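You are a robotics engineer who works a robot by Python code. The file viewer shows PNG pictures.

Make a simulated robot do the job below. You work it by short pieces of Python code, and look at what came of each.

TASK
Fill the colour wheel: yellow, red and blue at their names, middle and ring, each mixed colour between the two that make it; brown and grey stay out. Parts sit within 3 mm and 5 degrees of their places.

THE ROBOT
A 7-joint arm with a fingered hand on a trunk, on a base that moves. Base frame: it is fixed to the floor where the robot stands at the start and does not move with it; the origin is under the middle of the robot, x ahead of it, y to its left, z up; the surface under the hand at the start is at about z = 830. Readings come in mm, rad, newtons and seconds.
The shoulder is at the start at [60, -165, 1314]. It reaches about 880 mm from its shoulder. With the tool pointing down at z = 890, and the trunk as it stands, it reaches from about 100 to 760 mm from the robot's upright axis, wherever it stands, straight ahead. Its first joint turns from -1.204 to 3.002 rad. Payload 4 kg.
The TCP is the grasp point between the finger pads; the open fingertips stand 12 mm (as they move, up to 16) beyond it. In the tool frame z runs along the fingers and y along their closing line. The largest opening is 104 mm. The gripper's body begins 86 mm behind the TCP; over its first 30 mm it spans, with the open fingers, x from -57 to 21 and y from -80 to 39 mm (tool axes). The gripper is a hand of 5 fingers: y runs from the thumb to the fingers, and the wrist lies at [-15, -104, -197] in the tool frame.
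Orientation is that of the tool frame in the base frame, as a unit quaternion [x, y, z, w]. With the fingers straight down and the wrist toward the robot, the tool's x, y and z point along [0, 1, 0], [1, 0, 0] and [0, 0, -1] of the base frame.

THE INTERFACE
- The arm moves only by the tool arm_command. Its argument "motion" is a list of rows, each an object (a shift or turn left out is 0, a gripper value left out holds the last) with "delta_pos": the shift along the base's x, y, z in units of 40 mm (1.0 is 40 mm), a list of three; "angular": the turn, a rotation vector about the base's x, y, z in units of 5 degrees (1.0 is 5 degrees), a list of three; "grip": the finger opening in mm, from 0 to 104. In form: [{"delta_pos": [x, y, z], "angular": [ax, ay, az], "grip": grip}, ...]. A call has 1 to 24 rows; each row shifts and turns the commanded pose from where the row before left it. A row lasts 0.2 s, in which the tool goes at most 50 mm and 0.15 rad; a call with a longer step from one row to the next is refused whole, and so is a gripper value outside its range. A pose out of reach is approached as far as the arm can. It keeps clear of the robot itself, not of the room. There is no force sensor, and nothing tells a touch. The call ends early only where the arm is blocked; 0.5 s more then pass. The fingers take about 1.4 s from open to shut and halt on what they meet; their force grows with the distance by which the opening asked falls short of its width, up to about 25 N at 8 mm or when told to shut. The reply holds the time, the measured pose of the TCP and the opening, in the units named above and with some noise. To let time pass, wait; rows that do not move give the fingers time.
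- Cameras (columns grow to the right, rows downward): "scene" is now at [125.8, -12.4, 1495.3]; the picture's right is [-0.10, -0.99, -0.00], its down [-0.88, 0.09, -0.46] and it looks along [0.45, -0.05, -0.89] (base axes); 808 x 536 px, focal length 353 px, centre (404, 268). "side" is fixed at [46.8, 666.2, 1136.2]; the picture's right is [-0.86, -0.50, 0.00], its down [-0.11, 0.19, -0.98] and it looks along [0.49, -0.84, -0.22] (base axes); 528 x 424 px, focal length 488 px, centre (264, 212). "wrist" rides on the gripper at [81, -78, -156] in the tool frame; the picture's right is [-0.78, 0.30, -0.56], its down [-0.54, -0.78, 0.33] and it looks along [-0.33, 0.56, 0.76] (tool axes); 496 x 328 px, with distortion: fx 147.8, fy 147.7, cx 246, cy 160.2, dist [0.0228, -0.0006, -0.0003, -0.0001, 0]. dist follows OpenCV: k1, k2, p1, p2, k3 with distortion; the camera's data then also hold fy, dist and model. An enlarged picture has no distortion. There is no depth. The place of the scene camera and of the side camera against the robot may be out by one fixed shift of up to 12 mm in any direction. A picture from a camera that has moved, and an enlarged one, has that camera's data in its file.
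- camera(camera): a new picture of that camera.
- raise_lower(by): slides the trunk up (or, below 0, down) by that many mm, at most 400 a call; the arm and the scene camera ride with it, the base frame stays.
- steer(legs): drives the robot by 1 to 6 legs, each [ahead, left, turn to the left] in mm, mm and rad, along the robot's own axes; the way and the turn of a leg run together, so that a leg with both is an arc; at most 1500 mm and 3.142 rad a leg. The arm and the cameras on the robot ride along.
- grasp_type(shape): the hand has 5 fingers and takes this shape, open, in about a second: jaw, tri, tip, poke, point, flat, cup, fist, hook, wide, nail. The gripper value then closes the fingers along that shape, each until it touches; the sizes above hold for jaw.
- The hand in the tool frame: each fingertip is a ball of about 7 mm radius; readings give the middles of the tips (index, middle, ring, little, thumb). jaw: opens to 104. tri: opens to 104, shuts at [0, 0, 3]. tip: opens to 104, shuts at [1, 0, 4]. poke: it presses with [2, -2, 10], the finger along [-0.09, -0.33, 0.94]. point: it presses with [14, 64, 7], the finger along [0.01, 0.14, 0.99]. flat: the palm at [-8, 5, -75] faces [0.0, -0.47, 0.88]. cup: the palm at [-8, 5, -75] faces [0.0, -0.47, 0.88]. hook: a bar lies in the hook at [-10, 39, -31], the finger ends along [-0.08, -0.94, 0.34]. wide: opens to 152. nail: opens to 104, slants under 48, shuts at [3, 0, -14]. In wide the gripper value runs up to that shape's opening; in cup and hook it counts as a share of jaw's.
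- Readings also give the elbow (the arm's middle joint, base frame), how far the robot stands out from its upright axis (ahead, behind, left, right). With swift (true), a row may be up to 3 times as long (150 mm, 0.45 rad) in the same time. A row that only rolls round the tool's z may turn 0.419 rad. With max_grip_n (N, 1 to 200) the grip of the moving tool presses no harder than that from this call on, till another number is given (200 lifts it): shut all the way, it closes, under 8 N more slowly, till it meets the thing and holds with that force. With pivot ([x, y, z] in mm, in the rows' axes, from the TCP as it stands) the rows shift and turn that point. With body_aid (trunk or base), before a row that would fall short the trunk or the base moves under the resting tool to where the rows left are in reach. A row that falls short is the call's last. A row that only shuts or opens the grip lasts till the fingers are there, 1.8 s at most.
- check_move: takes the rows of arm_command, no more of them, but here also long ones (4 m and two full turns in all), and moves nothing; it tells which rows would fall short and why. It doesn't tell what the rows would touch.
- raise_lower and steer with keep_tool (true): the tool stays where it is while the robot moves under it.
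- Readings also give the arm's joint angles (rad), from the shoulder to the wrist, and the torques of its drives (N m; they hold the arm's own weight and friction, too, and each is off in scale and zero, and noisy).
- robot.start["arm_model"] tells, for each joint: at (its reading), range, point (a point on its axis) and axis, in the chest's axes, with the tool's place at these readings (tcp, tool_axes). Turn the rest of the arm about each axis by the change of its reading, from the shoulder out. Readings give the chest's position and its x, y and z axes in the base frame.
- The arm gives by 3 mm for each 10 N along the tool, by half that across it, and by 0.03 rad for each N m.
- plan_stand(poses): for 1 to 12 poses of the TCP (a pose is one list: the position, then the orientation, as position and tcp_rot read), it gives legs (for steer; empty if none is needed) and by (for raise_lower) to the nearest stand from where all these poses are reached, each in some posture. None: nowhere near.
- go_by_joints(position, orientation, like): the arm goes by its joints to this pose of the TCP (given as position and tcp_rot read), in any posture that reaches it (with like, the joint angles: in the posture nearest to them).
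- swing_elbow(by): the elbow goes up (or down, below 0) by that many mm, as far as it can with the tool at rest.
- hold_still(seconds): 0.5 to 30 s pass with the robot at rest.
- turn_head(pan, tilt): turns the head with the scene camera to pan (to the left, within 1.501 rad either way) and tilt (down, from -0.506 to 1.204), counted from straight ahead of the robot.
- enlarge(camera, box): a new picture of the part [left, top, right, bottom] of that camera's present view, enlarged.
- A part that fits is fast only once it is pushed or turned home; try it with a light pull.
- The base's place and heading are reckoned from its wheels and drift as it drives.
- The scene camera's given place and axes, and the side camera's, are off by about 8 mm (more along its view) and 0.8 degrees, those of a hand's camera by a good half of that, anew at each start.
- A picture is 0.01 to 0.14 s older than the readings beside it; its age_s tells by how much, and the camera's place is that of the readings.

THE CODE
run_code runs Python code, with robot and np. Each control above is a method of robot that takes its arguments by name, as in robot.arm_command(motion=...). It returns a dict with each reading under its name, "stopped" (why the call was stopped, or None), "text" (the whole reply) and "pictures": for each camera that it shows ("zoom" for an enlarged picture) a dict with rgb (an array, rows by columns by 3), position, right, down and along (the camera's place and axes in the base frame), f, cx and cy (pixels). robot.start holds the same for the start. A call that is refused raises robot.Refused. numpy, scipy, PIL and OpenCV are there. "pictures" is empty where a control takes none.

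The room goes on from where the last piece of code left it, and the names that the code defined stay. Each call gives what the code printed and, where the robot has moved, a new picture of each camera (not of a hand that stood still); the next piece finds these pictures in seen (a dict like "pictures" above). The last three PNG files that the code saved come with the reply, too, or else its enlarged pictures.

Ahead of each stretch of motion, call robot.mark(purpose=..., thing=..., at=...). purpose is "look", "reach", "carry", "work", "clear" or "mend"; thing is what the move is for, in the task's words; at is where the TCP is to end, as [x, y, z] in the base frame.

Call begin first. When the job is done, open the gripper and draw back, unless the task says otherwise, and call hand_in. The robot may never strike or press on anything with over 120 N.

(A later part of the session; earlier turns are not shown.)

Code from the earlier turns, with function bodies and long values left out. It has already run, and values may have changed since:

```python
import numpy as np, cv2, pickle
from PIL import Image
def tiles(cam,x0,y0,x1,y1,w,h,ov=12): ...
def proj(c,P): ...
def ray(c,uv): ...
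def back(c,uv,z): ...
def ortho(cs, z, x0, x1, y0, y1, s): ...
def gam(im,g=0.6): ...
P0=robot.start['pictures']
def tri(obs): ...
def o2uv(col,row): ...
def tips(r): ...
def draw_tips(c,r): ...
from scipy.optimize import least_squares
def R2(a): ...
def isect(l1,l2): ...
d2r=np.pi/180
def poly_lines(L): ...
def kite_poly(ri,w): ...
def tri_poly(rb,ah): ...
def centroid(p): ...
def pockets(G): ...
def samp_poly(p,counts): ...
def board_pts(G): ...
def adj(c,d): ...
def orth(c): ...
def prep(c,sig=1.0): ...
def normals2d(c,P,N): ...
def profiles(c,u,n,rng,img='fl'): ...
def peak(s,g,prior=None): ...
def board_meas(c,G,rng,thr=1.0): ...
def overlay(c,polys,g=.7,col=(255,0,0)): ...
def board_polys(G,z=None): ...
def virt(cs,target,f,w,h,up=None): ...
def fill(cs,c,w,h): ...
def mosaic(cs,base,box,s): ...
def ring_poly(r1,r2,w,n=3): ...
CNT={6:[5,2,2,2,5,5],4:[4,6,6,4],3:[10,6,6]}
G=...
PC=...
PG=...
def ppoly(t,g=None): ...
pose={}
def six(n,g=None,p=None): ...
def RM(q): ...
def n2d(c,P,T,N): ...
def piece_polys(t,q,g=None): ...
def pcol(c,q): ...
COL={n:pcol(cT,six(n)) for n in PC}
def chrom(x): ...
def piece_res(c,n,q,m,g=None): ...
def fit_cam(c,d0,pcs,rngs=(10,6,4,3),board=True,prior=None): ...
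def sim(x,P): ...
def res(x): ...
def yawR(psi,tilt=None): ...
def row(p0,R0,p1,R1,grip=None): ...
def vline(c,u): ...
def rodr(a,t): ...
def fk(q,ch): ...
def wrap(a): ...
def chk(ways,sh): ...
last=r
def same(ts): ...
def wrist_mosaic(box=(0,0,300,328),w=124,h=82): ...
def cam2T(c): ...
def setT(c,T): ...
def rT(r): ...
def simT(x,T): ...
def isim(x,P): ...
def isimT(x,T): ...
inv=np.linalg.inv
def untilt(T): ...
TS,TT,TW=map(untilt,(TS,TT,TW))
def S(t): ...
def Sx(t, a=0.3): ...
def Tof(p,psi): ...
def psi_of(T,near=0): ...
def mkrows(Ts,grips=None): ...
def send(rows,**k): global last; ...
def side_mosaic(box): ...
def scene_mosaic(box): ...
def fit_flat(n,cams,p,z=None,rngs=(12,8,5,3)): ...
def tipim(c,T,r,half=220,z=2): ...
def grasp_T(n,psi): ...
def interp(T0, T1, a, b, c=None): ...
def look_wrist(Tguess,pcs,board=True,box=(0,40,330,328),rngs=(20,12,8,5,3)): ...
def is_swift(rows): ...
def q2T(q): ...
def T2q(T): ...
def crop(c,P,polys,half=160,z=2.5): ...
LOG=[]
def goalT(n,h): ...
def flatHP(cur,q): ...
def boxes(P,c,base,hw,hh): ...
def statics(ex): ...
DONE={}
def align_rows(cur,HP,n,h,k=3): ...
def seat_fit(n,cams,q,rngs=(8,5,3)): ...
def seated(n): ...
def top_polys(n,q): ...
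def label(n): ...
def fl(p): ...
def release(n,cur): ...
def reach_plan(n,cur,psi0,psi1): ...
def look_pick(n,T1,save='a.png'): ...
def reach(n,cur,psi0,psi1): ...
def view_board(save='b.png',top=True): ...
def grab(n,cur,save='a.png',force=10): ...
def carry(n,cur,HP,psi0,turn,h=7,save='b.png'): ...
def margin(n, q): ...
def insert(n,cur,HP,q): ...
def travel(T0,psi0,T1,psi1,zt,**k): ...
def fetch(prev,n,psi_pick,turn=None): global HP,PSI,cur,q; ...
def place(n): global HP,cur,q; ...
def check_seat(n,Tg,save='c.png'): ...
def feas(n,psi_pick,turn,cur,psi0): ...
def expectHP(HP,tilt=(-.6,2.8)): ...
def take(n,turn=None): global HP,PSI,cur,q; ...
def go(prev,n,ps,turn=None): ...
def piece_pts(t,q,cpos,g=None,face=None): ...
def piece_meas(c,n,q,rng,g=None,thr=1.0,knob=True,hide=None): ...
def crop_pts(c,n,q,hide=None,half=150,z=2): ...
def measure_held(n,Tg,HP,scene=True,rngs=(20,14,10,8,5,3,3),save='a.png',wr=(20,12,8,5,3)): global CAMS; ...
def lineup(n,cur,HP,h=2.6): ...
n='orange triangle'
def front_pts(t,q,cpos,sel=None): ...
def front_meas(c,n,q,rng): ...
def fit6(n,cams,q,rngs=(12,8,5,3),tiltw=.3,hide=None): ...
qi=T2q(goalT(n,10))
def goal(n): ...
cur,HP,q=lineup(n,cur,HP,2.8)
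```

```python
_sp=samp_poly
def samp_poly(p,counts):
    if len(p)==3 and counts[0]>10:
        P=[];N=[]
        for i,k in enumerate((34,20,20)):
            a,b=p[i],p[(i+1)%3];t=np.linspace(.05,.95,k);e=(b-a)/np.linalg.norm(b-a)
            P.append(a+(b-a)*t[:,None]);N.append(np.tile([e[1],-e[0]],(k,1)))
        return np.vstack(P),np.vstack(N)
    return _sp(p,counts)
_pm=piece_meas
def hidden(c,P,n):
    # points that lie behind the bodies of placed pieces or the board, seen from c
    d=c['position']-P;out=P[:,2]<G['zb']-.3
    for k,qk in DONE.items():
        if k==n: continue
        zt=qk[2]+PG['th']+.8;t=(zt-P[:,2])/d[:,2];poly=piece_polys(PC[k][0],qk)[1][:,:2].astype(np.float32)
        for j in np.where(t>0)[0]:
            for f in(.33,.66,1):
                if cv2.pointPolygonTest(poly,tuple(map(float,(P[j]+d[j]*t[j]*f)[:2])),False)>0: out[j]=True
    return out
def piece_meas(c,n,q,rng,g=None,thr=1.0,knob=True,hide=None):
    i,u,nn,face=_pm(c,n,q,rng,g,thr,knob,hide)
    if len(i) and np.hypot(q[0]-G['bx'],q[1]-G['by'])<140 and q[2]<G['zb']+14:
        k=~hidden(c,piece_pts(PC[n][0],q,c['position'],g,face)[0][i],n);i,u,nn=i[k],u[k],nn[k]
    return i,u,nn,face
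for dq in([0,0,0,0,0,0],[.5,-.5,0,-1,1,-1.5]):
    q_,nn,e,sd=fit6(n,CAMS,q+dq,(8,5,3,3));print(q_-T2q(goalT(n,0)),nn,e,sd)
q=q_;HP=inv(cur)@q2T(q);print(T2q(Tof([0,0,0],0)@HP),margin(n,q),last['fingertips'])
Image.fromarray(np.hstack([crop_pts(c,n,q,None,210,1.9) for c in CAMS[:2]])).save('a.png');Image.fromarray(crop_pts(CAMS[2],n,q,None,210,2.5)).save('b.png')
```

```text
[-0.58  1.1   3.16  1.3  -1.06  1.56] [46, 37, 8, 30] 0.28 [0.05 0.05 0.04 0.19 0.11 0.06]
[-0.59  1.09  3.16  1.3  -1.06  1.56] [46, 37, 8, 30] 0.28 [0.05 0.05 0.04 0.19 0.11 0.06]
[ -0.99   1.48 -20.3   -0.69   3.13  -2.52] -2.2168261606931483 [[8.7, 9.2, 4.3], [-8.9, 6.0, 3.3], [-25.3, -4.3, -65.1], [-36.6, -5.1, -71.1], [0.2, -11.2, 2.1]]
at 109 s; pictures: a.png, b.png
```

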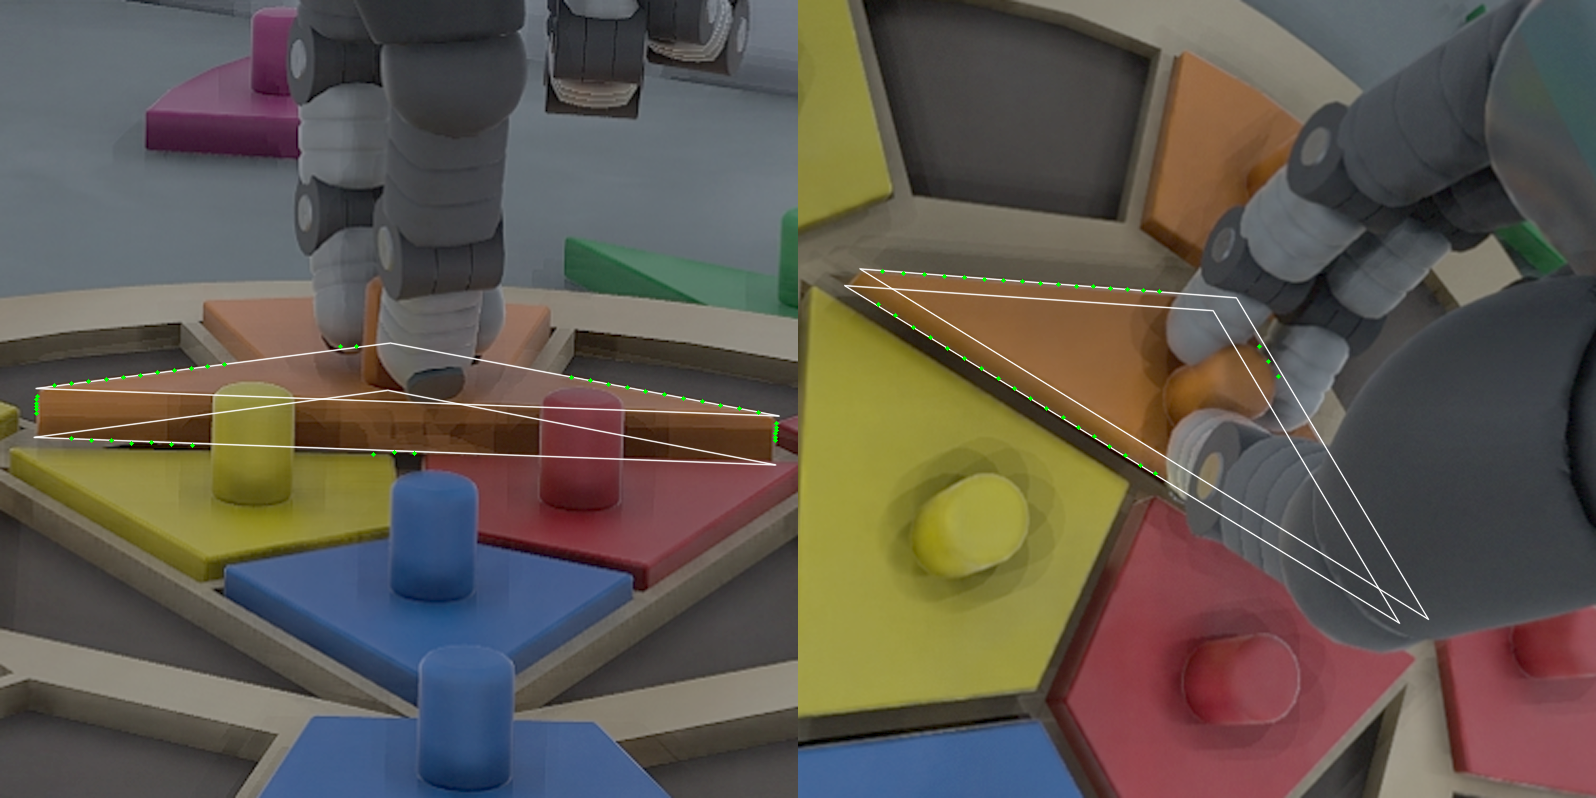

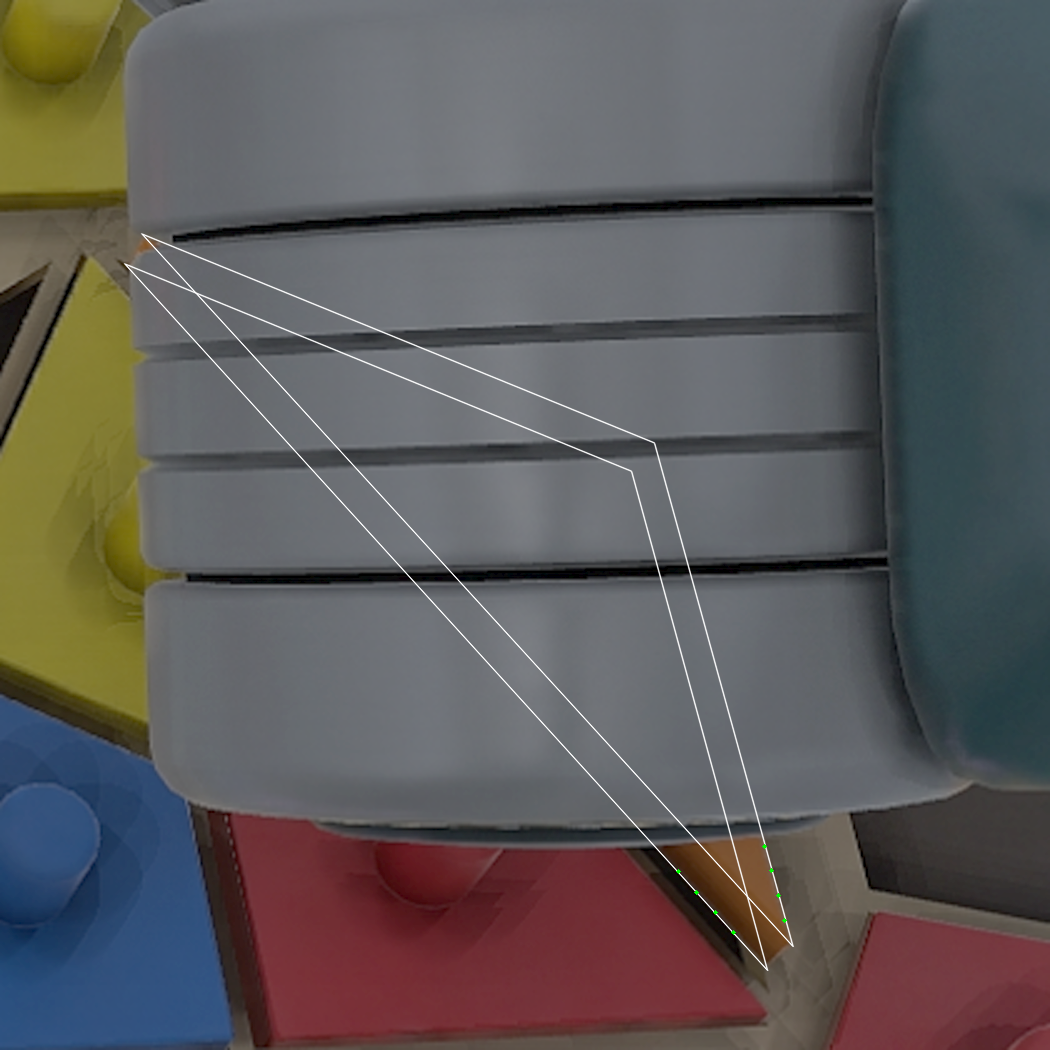

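```python
def lineup2(n,cur,HP,h=1.2):
    T1=goalT(n,h)@inv(HP);send(mkrows([cur,interp(cur,T1,.8,.3),T1]))
    cur,HP,q=measure_held(n,T1,HP,wr=(8,5,3),rngs=(8,5,3,3));print('margin',round(margin(n,q),2));return cur,HP,q
cur,HP,q=lineup2(n,cur,HP)
if margin(n,q)>-.35: cur,_=insert(n,cur,HP,q)
```

```text
t 109.4 pos [401.5, -152.5, 871.8] q [1.122, 1.068, -1.93, 2.091, 0.417, -1.571, 2.424] w 4.0 elbow [216.6, -313.6, 1227.1] stop None 
wrist fit [-1.45  0.33 -0.04 -0.18 -0.35  0.28] 414 0.17 tcp [ 402.87 -153.62  867.03] psi -60.34 tilt [ 2.5  -2.55]
piece err xy [ 0.65 -0.67] h 1.02 tilt [-0.06 -0.21] yaw 1.04 [39, 37, 12, 32] 0.28 sd [0.06 0.05 0.04 0.21 0.12 0.06]
in hand [ -0.49   1.72 -20.68  -0.75   3.3   -1.76]
margin -1.02
at 109 s; pictures: scene, wrist, side, a.png
```

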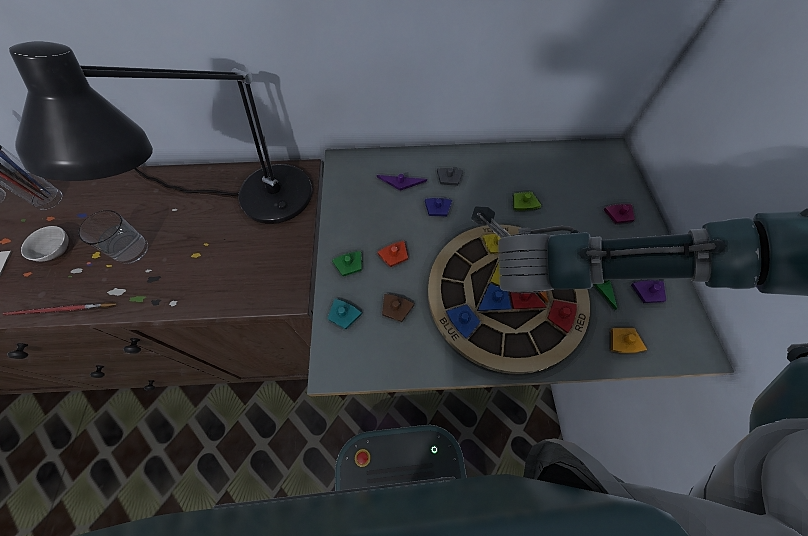

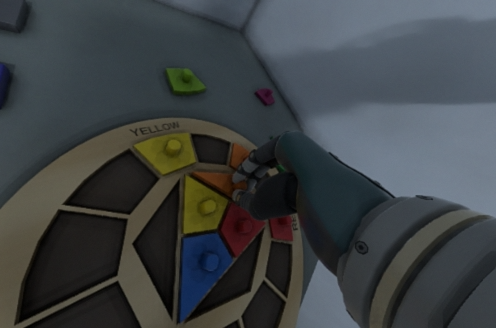

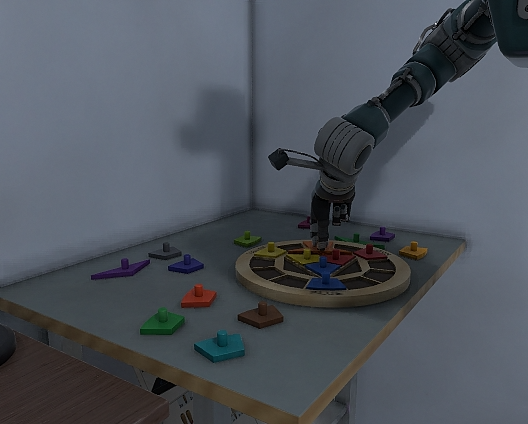

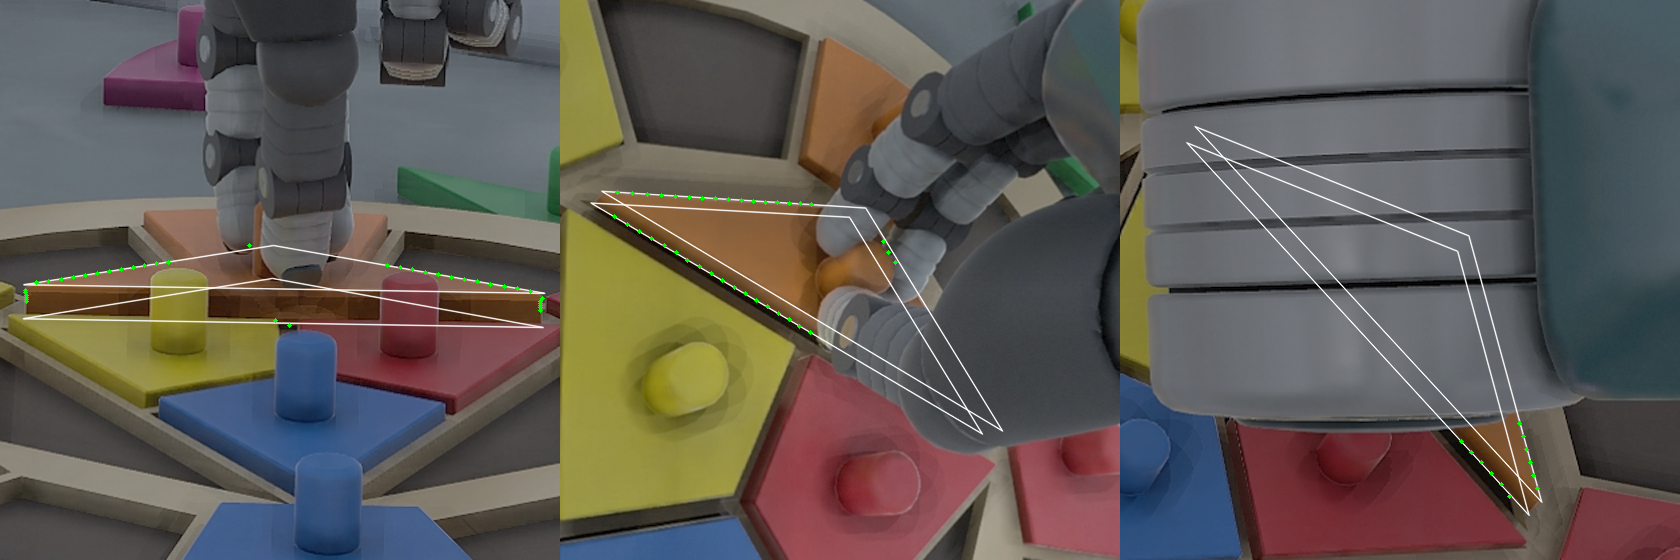

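```python
def insert(n,cur,HP,q,creep=0,gain=.8):
    g=goal(n);qg=T2q(goalT(n,-5.0));qg[:2]=q[:2]+(g[:2]-q[:2])*gain;qg[5]-=creep
    T1=q2T(qg)@inv(HP);big=margin(n,q)<.2
    sh=[(1,.03),(1,.4),(1,.85),(1,1)] if big else [(.8,.25),(1,.75),(1,1)]
    send(mkrows([cur]+[interp(cur,T1,a,b) for a,b in sh]))
    return check_seat(n,T1)
def check_seat(n,Tg,save='c.png'):
    global CAMS,QS
    cw,cur=look_wrist(Tg,{k:v for k,v in statics(n).items() if k not in DONE},rngs=(10,6,4,3));LOG.append((cur.copy(),last))
    q0=seated(n);CAMS=cams=[side_mosaic(boxes(q0[:3]+[0,0,8],TS,P0['side'],58 if PC[n][0]=='t' else 44,35)),cw]
    QS,nn,e,sd=fit6(n,cams,q0,(8,5,3,3),hide=G['zb']+1.5);d=QS-q0;d[5]=wrap(d[5])
    print('tcp off',cur[:3,3]-Tg[:3,3],'seat',d,nn,e)
    hf=215 if PC[n][0]=='t' else 170
    Image.fromarray(np.hstack([crop(c,q0[:3]+[0,0,10],top_polys(n,q0),hf,380/hf) for c in cams])).save(save)
    return cur,d
cur,_=insert(n,cur,HP,q,creep=.5)
```

```text
t 110.5 pos [401.9, -151.2, 866.4] q [1.129, 1.044, -1.943, 2.063, 0.449, -1.571, 2.45] w 4.2 elbow [225.0, -306.9, 1227.4] stop None 
wrist fit [ 2.52 -0.06  0.11  0.05  0.39 -0.26] 395 0.2 tcp [ 403.33 -152.84  861.23] psi -62.12 tilt [ 1.81 -2.52]
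tcp off [0.92 0.21 0.21] seat [1.34 1.13 0.41 0.91 0.53 0.45] [25, 21, 26] 0.39
at 111 s; pictures: scene, wrist, side, c.png
```

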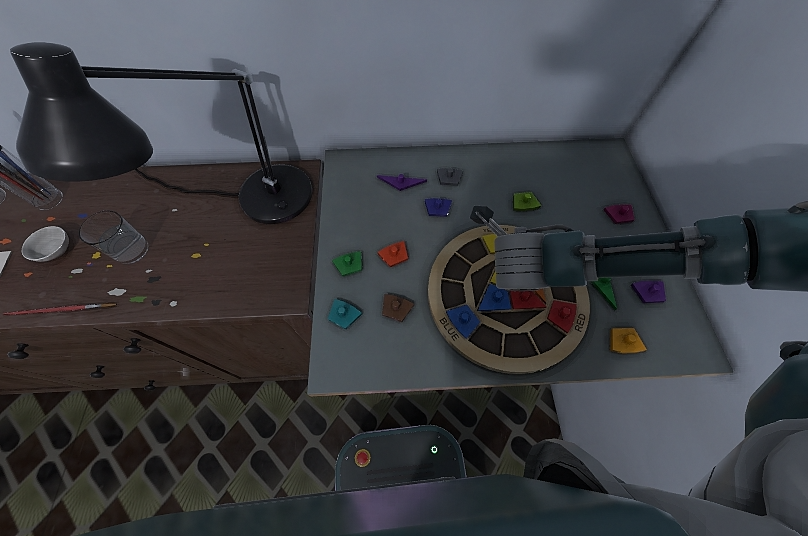

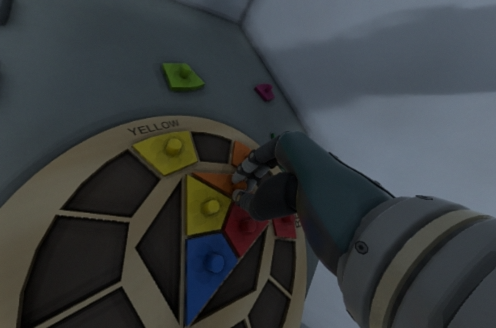

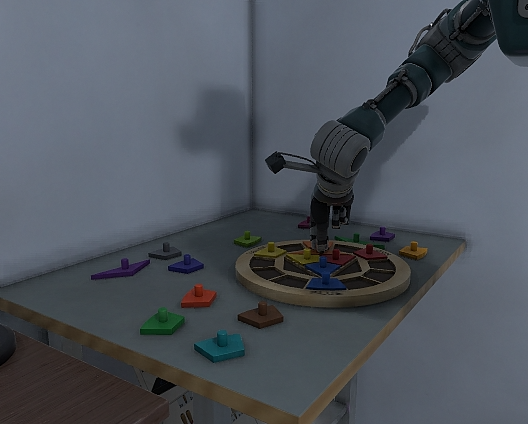

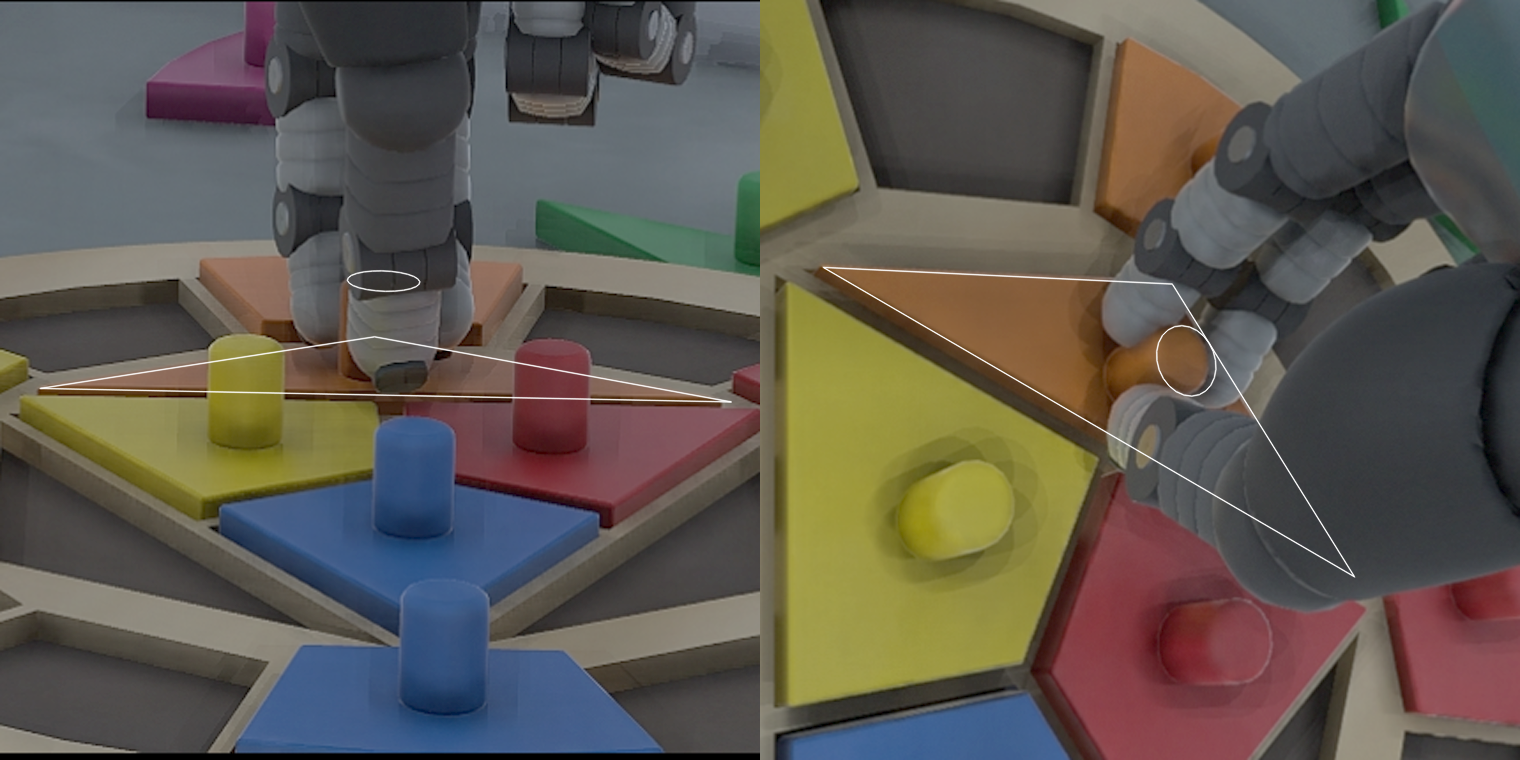

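```python
n='violet';ok=go('orange triangle',n,-75,wrap(goal(n)[2]-pose[n][2]-180)+180)
```

```text
t 112.0 pos [402.5, -150.7, 866.5] q [1.129, 1.044, -1.943, 2.065, 0.449, -1.571, 2.45] w 28.5 elbow [225.0, -306.9, 1227.4] stop None 
t 114.6 pos [355.0, -385.2, 872.9] q [1.086, 1.515, -1.871, 1.822, 0.552, -1.079, 2.175] w 34.7 elbow [90.5, -362.6, 1292.0] stop None 
wrist fit [-2.52  0.2  -0.93 -0.1  -0.15  0.11] 202 0.23 tcp [ 353.55 -388.79  868.09] psi -74.89 tilt [ 0.15 -0.1 ]
violet moved by [-0.37  0.2   0.3 ] [63, 40] 0.42 tcp off [-1.91 -0.19 -0.91]
t 116.9 pos [356.2, -383.2, 853.5] q [1.054, 1.468, -1.883, 1.772, 0.531, -1.051, 2.215] w 5.1 elbow [103.6, -361.6, 1284.6] stop None 
[[7.6, 6.0, 3.6], [-9.3, 9.5, 3.7], [1.2, -10.6, 2.4]]
wrist fit [ 1.07  0.38  0.17 -0.2  -0.15  0.04] 187 0.27 tcp [ 356.65 -388.62  848.64] psi -74.85 tilt [ 0.15 -0.2 ]
gripped [-0.08 -0.2   0.29  0.28  0.4  -3.17] [48, 22, 20] 0.33 tcp off [ 1.56 -0.21  0.35]
in hand [ -0.12  -1.91 -21.85  -0.41   0.61  69.17]
t 123.2 pos [273.2, -97.6, 879.5] q [-0.058, 1.276, -0.545, 1.972, -1.361, 1.1, 1.527] w 3.1 elbow [69.9, -347.1, 1203.3] stop None swift
wrist fit [-0.47  3.18  0.45 -0.16 -0.03 -0.33] 211 0.29 tcp [271.16 -96.86 874.41] psi 107.37 tilt [-1.38  2.33]
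piece err xy [1.04 3.99] h 6.21 tilt [2.23 0.86] yaw 0.58 [45, 18, 17, 14] 0.55 sd [0.05 0.07 0.05 0.15 0.13 0.13]
in hand [  0.45  -3.23 -22.84  -0.46   0.25  70.09]
at 123 s; pictures: scene, wrist, side, a.png, b.png
```

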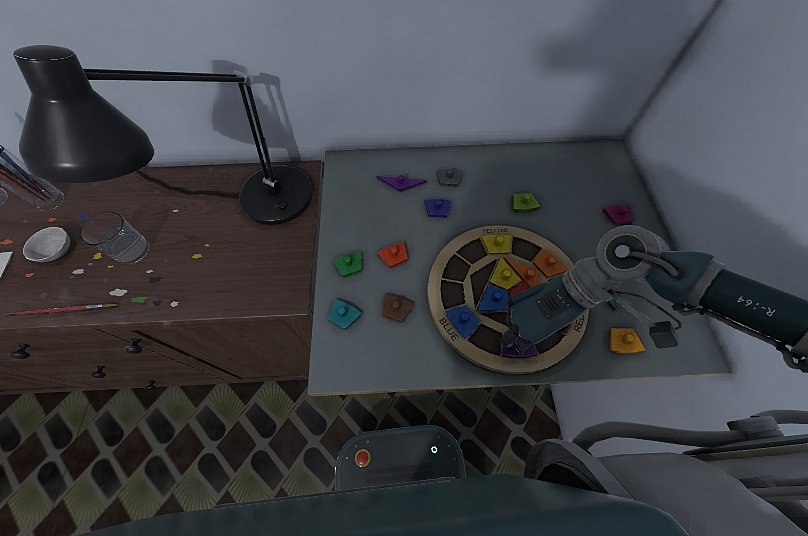

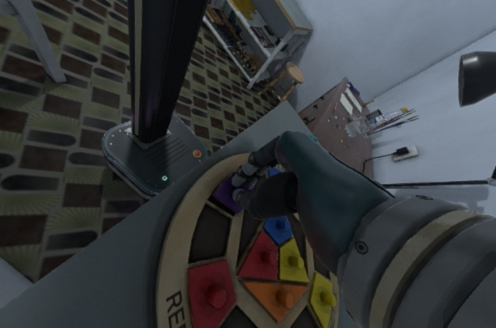

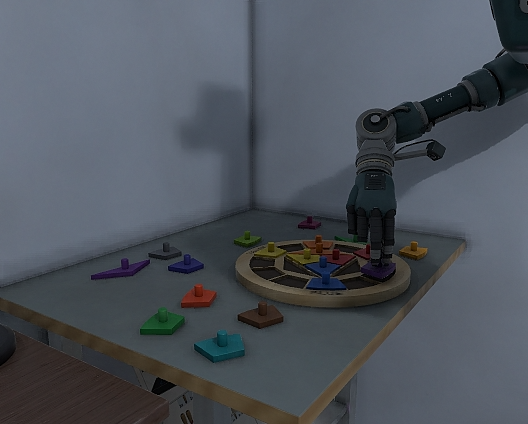

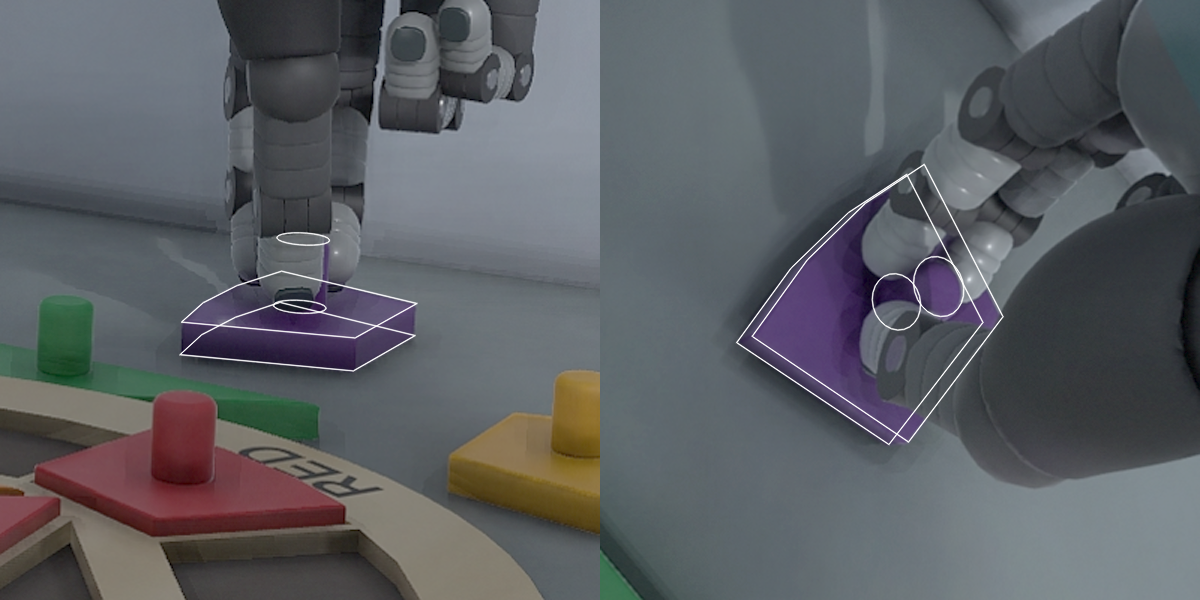

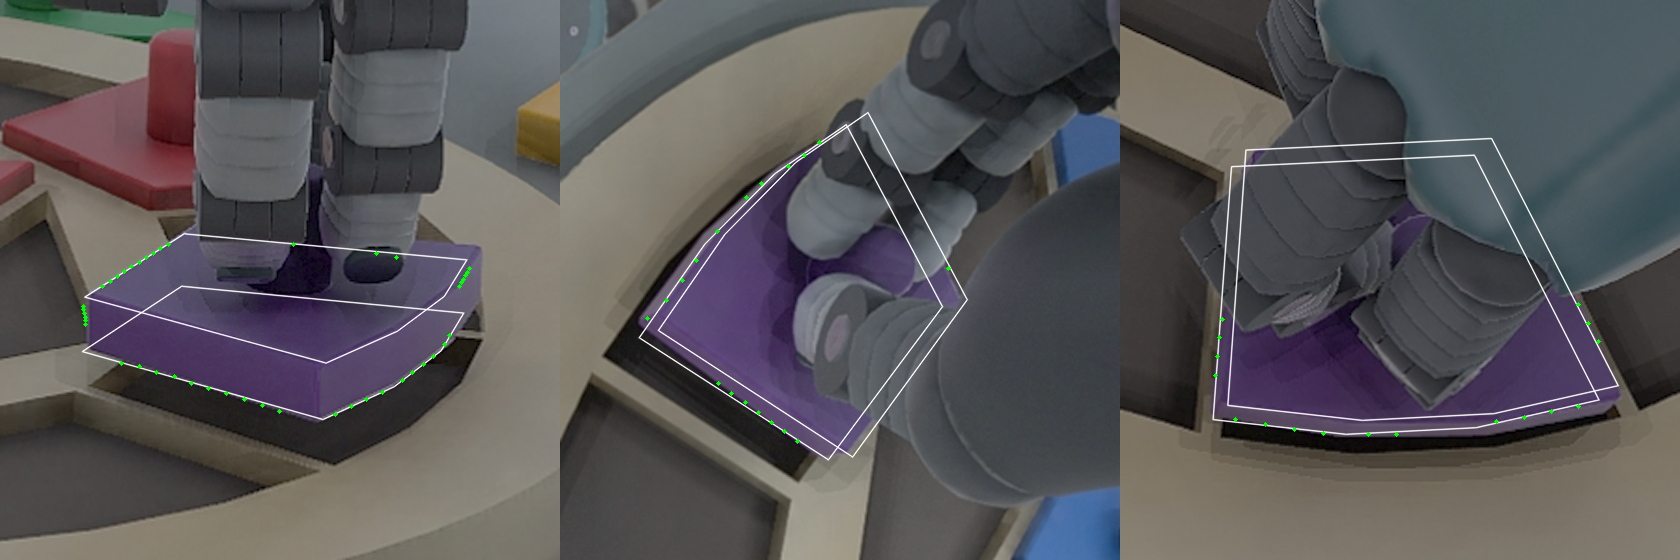

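```python
_fit6=fit6
def score(n,cams,q,hide=None):
    s=0
    for c in cams:
        m=piece_meas(c,n,q,3,knob=False,hide=hide);s+=np.exp(-(piece_res(c,n,q,m)/.8)**2).sum()
    c=cams[0];m=front_meas(c,n,q,3)
    if len(m[0]): s+=.7*np.exp(-((((proj(c,front_pts(PC[n][0],q,c['position'],m[3])[0][m[0]])-m[1])*m[2]).sum(1))/.8)**2).sum()
    return s
rs=np.random.RandomState(0)
def fit6(n,cams,q,rngs=(12,8,5,3),tiltw=.3,hide=None,tries=10):
    res=[];q=np.array(q,float)
    for k in range(tries):
        base=q if k<tries*.6 or not res else max(res,key=lambda x:x[0])[1][0]
        d=0 if k==0 else rs.randn(6)*np.array([1,1,1,1.8,1.8,3])*(1 if rngs[0]>10 else .5)
        try: r=_fit6(n,cams,base+d,rngs if k%2==0 else (8,5,3,3),tiltw,hide)
        except Exception as ex: continue
        res.append((score(n,cams,r[0],hide)-.05*np.sum((r[0]-q)[3:5]**2),r))
    res.sort(key=lambda x:-x[0]);print('scores',[round(x[0]) for x in res])
    return res[0][1]
q,nn,e,sd=fit6(n,CAMS,q+[0,0,1,-2,0,0],(14,10,8,5,3,3));print(q-T2q(goalT(n,0)),nn,e,sd)
HP=inv(cur)@q2T(q);print(T2q(Tof([0,0,0],0)@HP))
Image.fromarray(np.hstack([crop_pts(c,n,q,None,150,1.9) for c in CAMS])).save('a.png')
```

```text
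scores [60, 59, 51, 48, 47, 47, 46, 45, 45, 32]
[ 0.18  3.53  7.07 -0.36  1.25 -1.89] [42, 23, 19, 16] 0.34 [0.04 0.05 0.05 0.15 0.12 0.11]
[  0.31  -2.27 -21.98   0.69   2.6   67.58]
at 123 s; pictures: a.png
```

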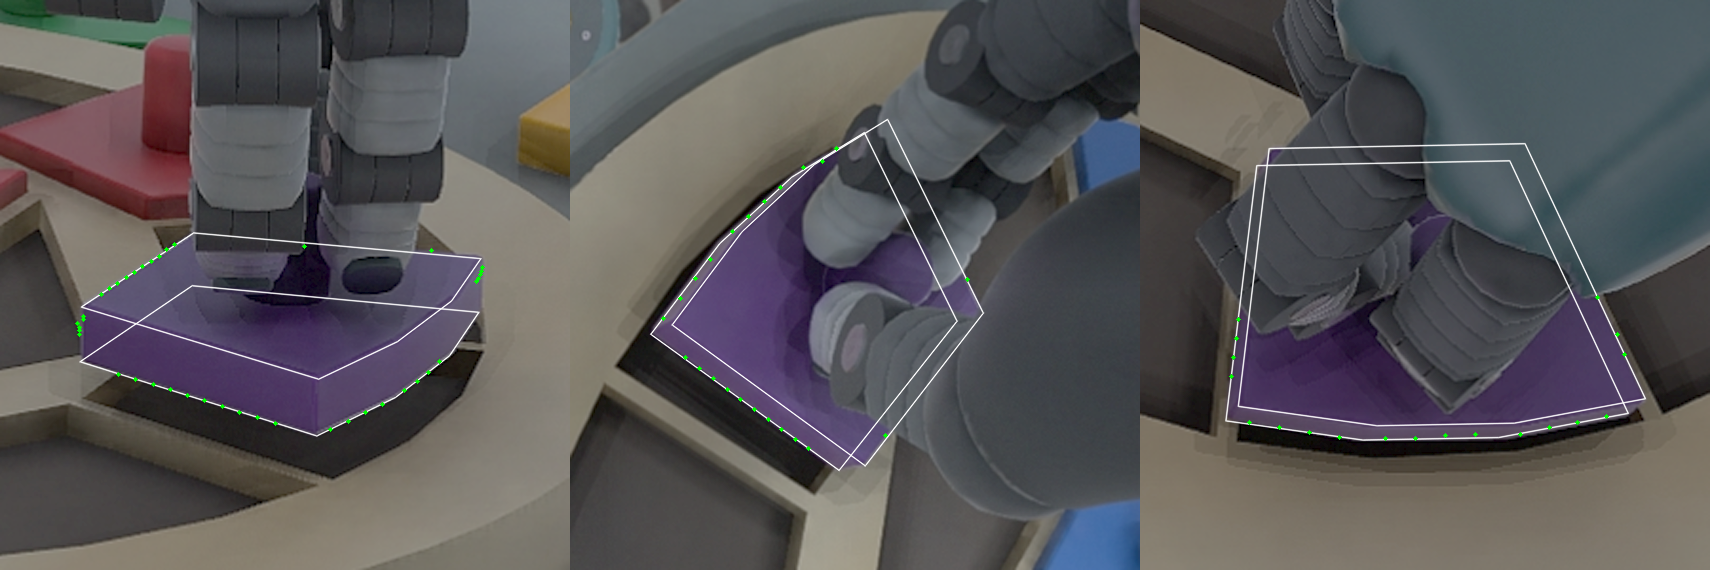

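```python
def maps(c,n,q,half=150):
    u0=proj(c,q[:3]+[0,0,10]).astype(int);o=np.maximum(0,u0-half);pr=c['fl'][o[1]:o[1]+2*half,o[0]:o[0]+2*half]
    ch=lambda x:x/(x.sum(-1,keepdims=True)+3)-1/3
    col=ch(COL[n]);sat=np.linalg.norm(col);cp=ch(pr);al=cp@col/sat**2;ac=np.linalg.norm(cp-al[...,None]*col,axis=2)/sat
    dist=np.hypot(np.clip(1-al,0,None),ac*1.2)
    f=lambda m:cv2.resize(np.pad(m,((0,2*half-m.shape[0]),(0,2*half-m.shape[1]),(0,0))),None,fx=1.8,fy=1.8)
    return np.vstack([f(gam(pr.astype(np.uint8),.5)),f(cv2.applyColorMap(np.clip(dist*170,0,255).astype(np.uint8),cv2.COLORMAP_JET)[...,::-1])])
Image.fromarray(np.hstack([maps(c,n,q) for c in CAMS])).save('a.png')
```

```text
at 123 s; pictures: a.png
```

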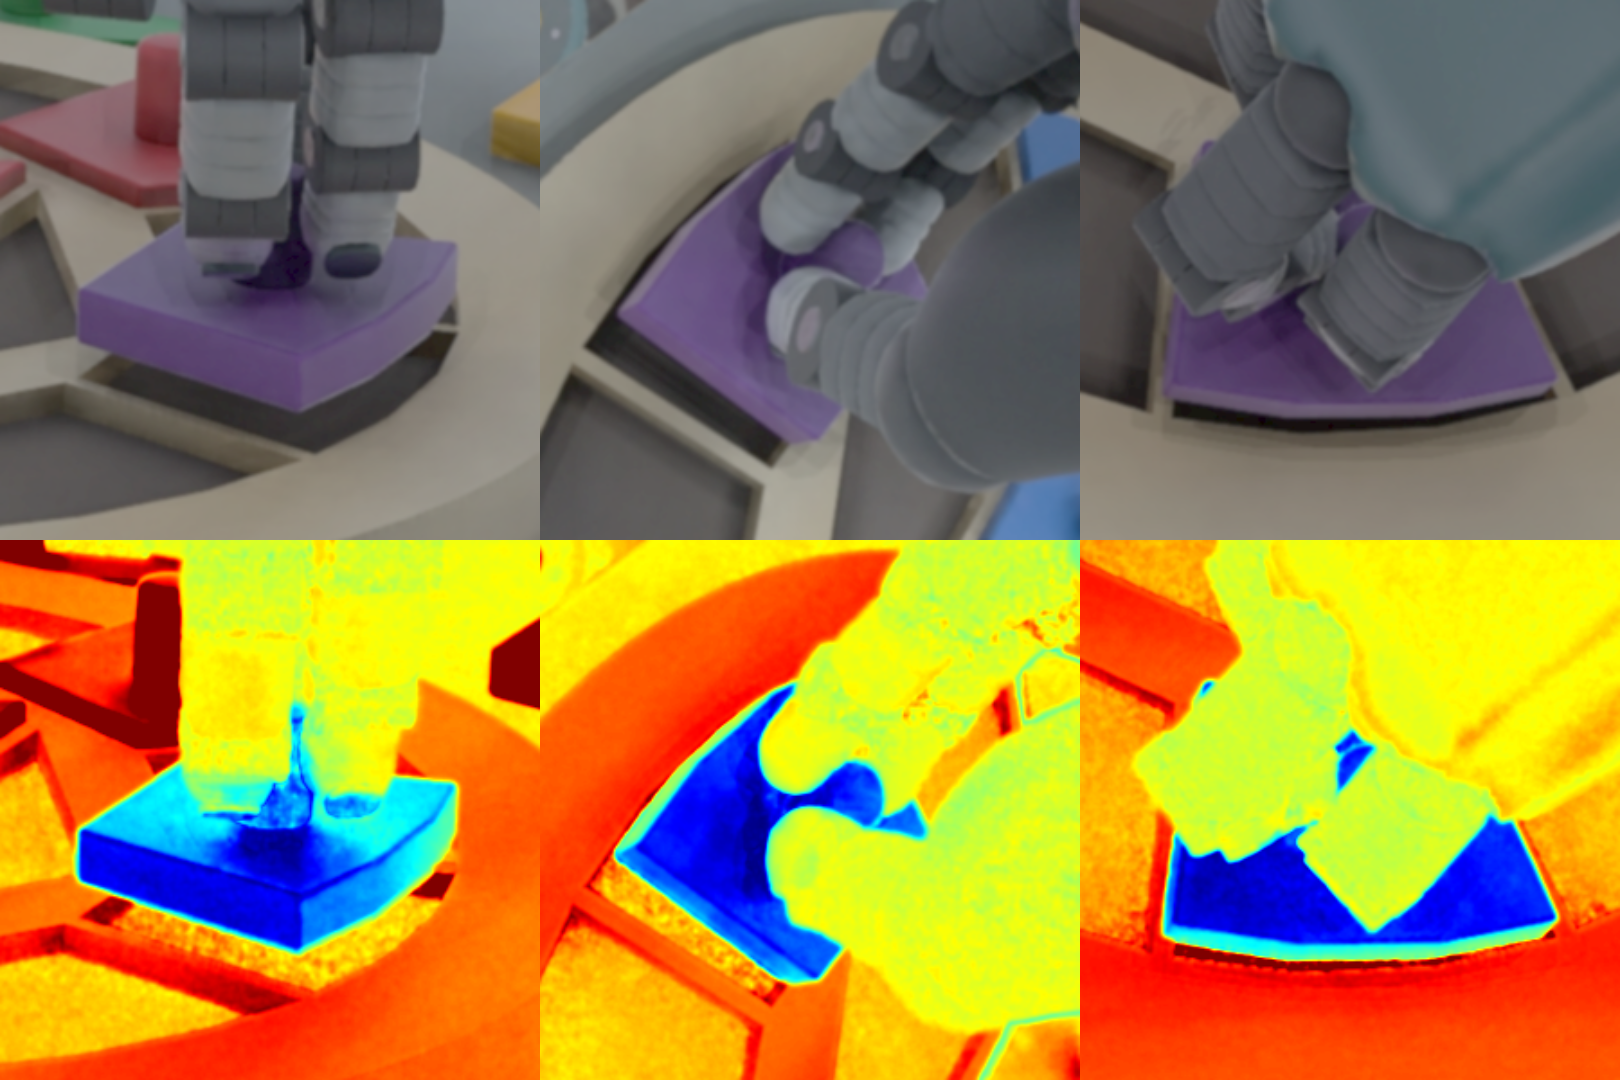

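```python
def _pm(c,n,q,rng,g=None,thr=1.0,knob=True,hide=None):
    P,T,N,face=piece_pts(PC[n][0],q,c['position'],g);u,nn=n2d(c,P,T,N);s,pr=profiles(c,u,nn,rng+4)
    gr=np.linalg.norm(np.gradient(pr,axis=1),axis=2)*2
    ch=lambda x:x/(x.sum(-1,keepdims=True)+3)-1/3
    col=ch(COL[n]);sat=np.linalg.norm(col);cp=ch(pr);al=cp@col/sat**2;ac=np.linalg.norm(cp-al[...,None]*col,axis=2)/sat
    dist=np.hypot(np.clip(1-al,0,None),ac*1.2)
    if n!='grey':
        ins=np.roll(dist,4,1);outs=np.roll(dist,-4,1);far=np.roll(dist,-7,1)
        lim=.76 if COL[n][2]>COL[n][0]*.6 or COL[n][1]<COL[n][0]*.4 else .66
        gr=gr*np.clip((outs-ins)/.25,0,1)*(ins<lim)*np.clip((far-.4)/.3,0,1)
    s=s[8:-8];gr=gr[:,8:-8]
    d,st,ok=peak(s,gr,rng*.8);h,w=c['rgb'].shape[:2]
    ok&=(st>thr*.8)&(u[:,0]>rng)&(u[:,1]>rng)&(u[:,0]<w-rng)&(u[:,1]<h-rng)
    m=len(face[0])
    if not knob: ok[m:m+12]=False
    if hide is not None: ok&=P[:,2]>hide
    return np.where(ok)[0],(u+nn*d[:,None])[ok],nn[ok],face
q,nn,e,sd=fit6(n,CAMS,q,(14,10,8,5,3,3));print(q-T2q(goalT(n,0)),nn,e,sd)
HP=inv(cur)@q2T(q);print(T2q(Tof([0,0,0],0)@HP))
Image.fromarray(np.hstack([crop_pts(c,n,q,None,150,1.9) for c in CAMS])).save('a.png')
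```

```text
scores [74, 74, 74, 74, 74, 74, 74, 74, 74, 74]
[-0.04  3.33  7.18 -0.77  1.31 -2.52] [46, 23, 20, 15] 0.21 [0.03 0.05 0.04 0.11 0.11 0.09]
[  0.19  -2.   -21.87   0.87   2.98  66.95]
at 123 s; pictures: a.png
```

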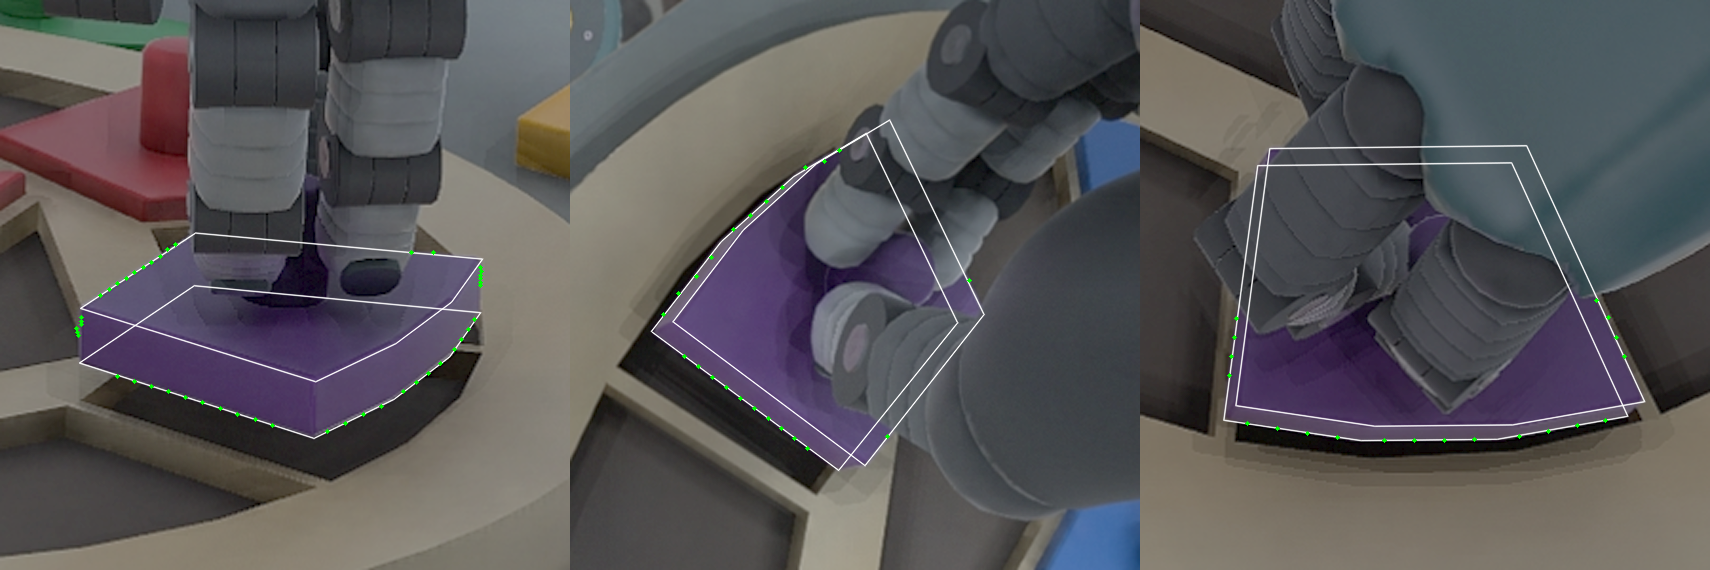

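```python
def place(n):
    global cur,HP,q
    y0=T2q(Tof([0,0,0],0)@HP)[5]
    cur,HP,q=lineup(n,cur,HP);cr=wrap(T2q(Tof([0,0,0],0)@HP)[5]-y0)
    if margin(n,q)>-.8 and np.hypot(q[3],q[4])<1.8: cur,d=insert(n,cur,HP,q,creep=.35*cr if abs(cr)>.5 else 0);return True
    print('STOP over rim');return False
ok=place(n)
```

```text
t 124.1 pos [272.0, -101.2, 874.6] q [-0.066, 1.276, -0.541, 1.955, -1.347, 1.108, 1.445] w 3.1 elbow [67.7, -344.6, 1207.8] stop None 
wrist fit [ 0.27 -1.62  0.6   0.12 -0.09  0.26] 194 0.23 tcp [ 270.79 -101.62  870.68] psi 110.23 tilt [-0.13  3.22]
scores [72, 72, 72, 72, 72, 72, 72, 72, 72, 72]
piece err xy [-0.07 -0.94] h 3.56 tilt [ 0.46 -0.11] yaw 0.33 [46, 23, 21, 12] 0.25 sd [0.03 0.05 0.05 0.14 0.13 0.09]
in hand [  0.28  -1.92 -21.82   0.73   2.67  67.02]
margin -0.18
t 125.3 pos [272.8, -100.1, 866.7] q [-0.061, 1.253, -0.555, 1.943, -1.374, 1.105, 1.457] w 3.3 elbow [71.7, -342.8, 1196.1] stop None 
wrist fit [-0.58  1.23  0.1  -0.06 -0.   -0.18] 206 0.25 tcp [270.65 -99.78 862.12] psi 109.71 tilt [-0.21  2.7 ]
scores [23, 23, 22, 22, 22, 22, 22, 21, 21, 19]
tcp off [-0.23  0.9  -0.02] seat [-0.22  1.24  0.22 -0.46  0.16 -0.23] [16, 2, 13] 0.11
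at 125 s; pictures: scene, wrist, side, a.png, c.png
```

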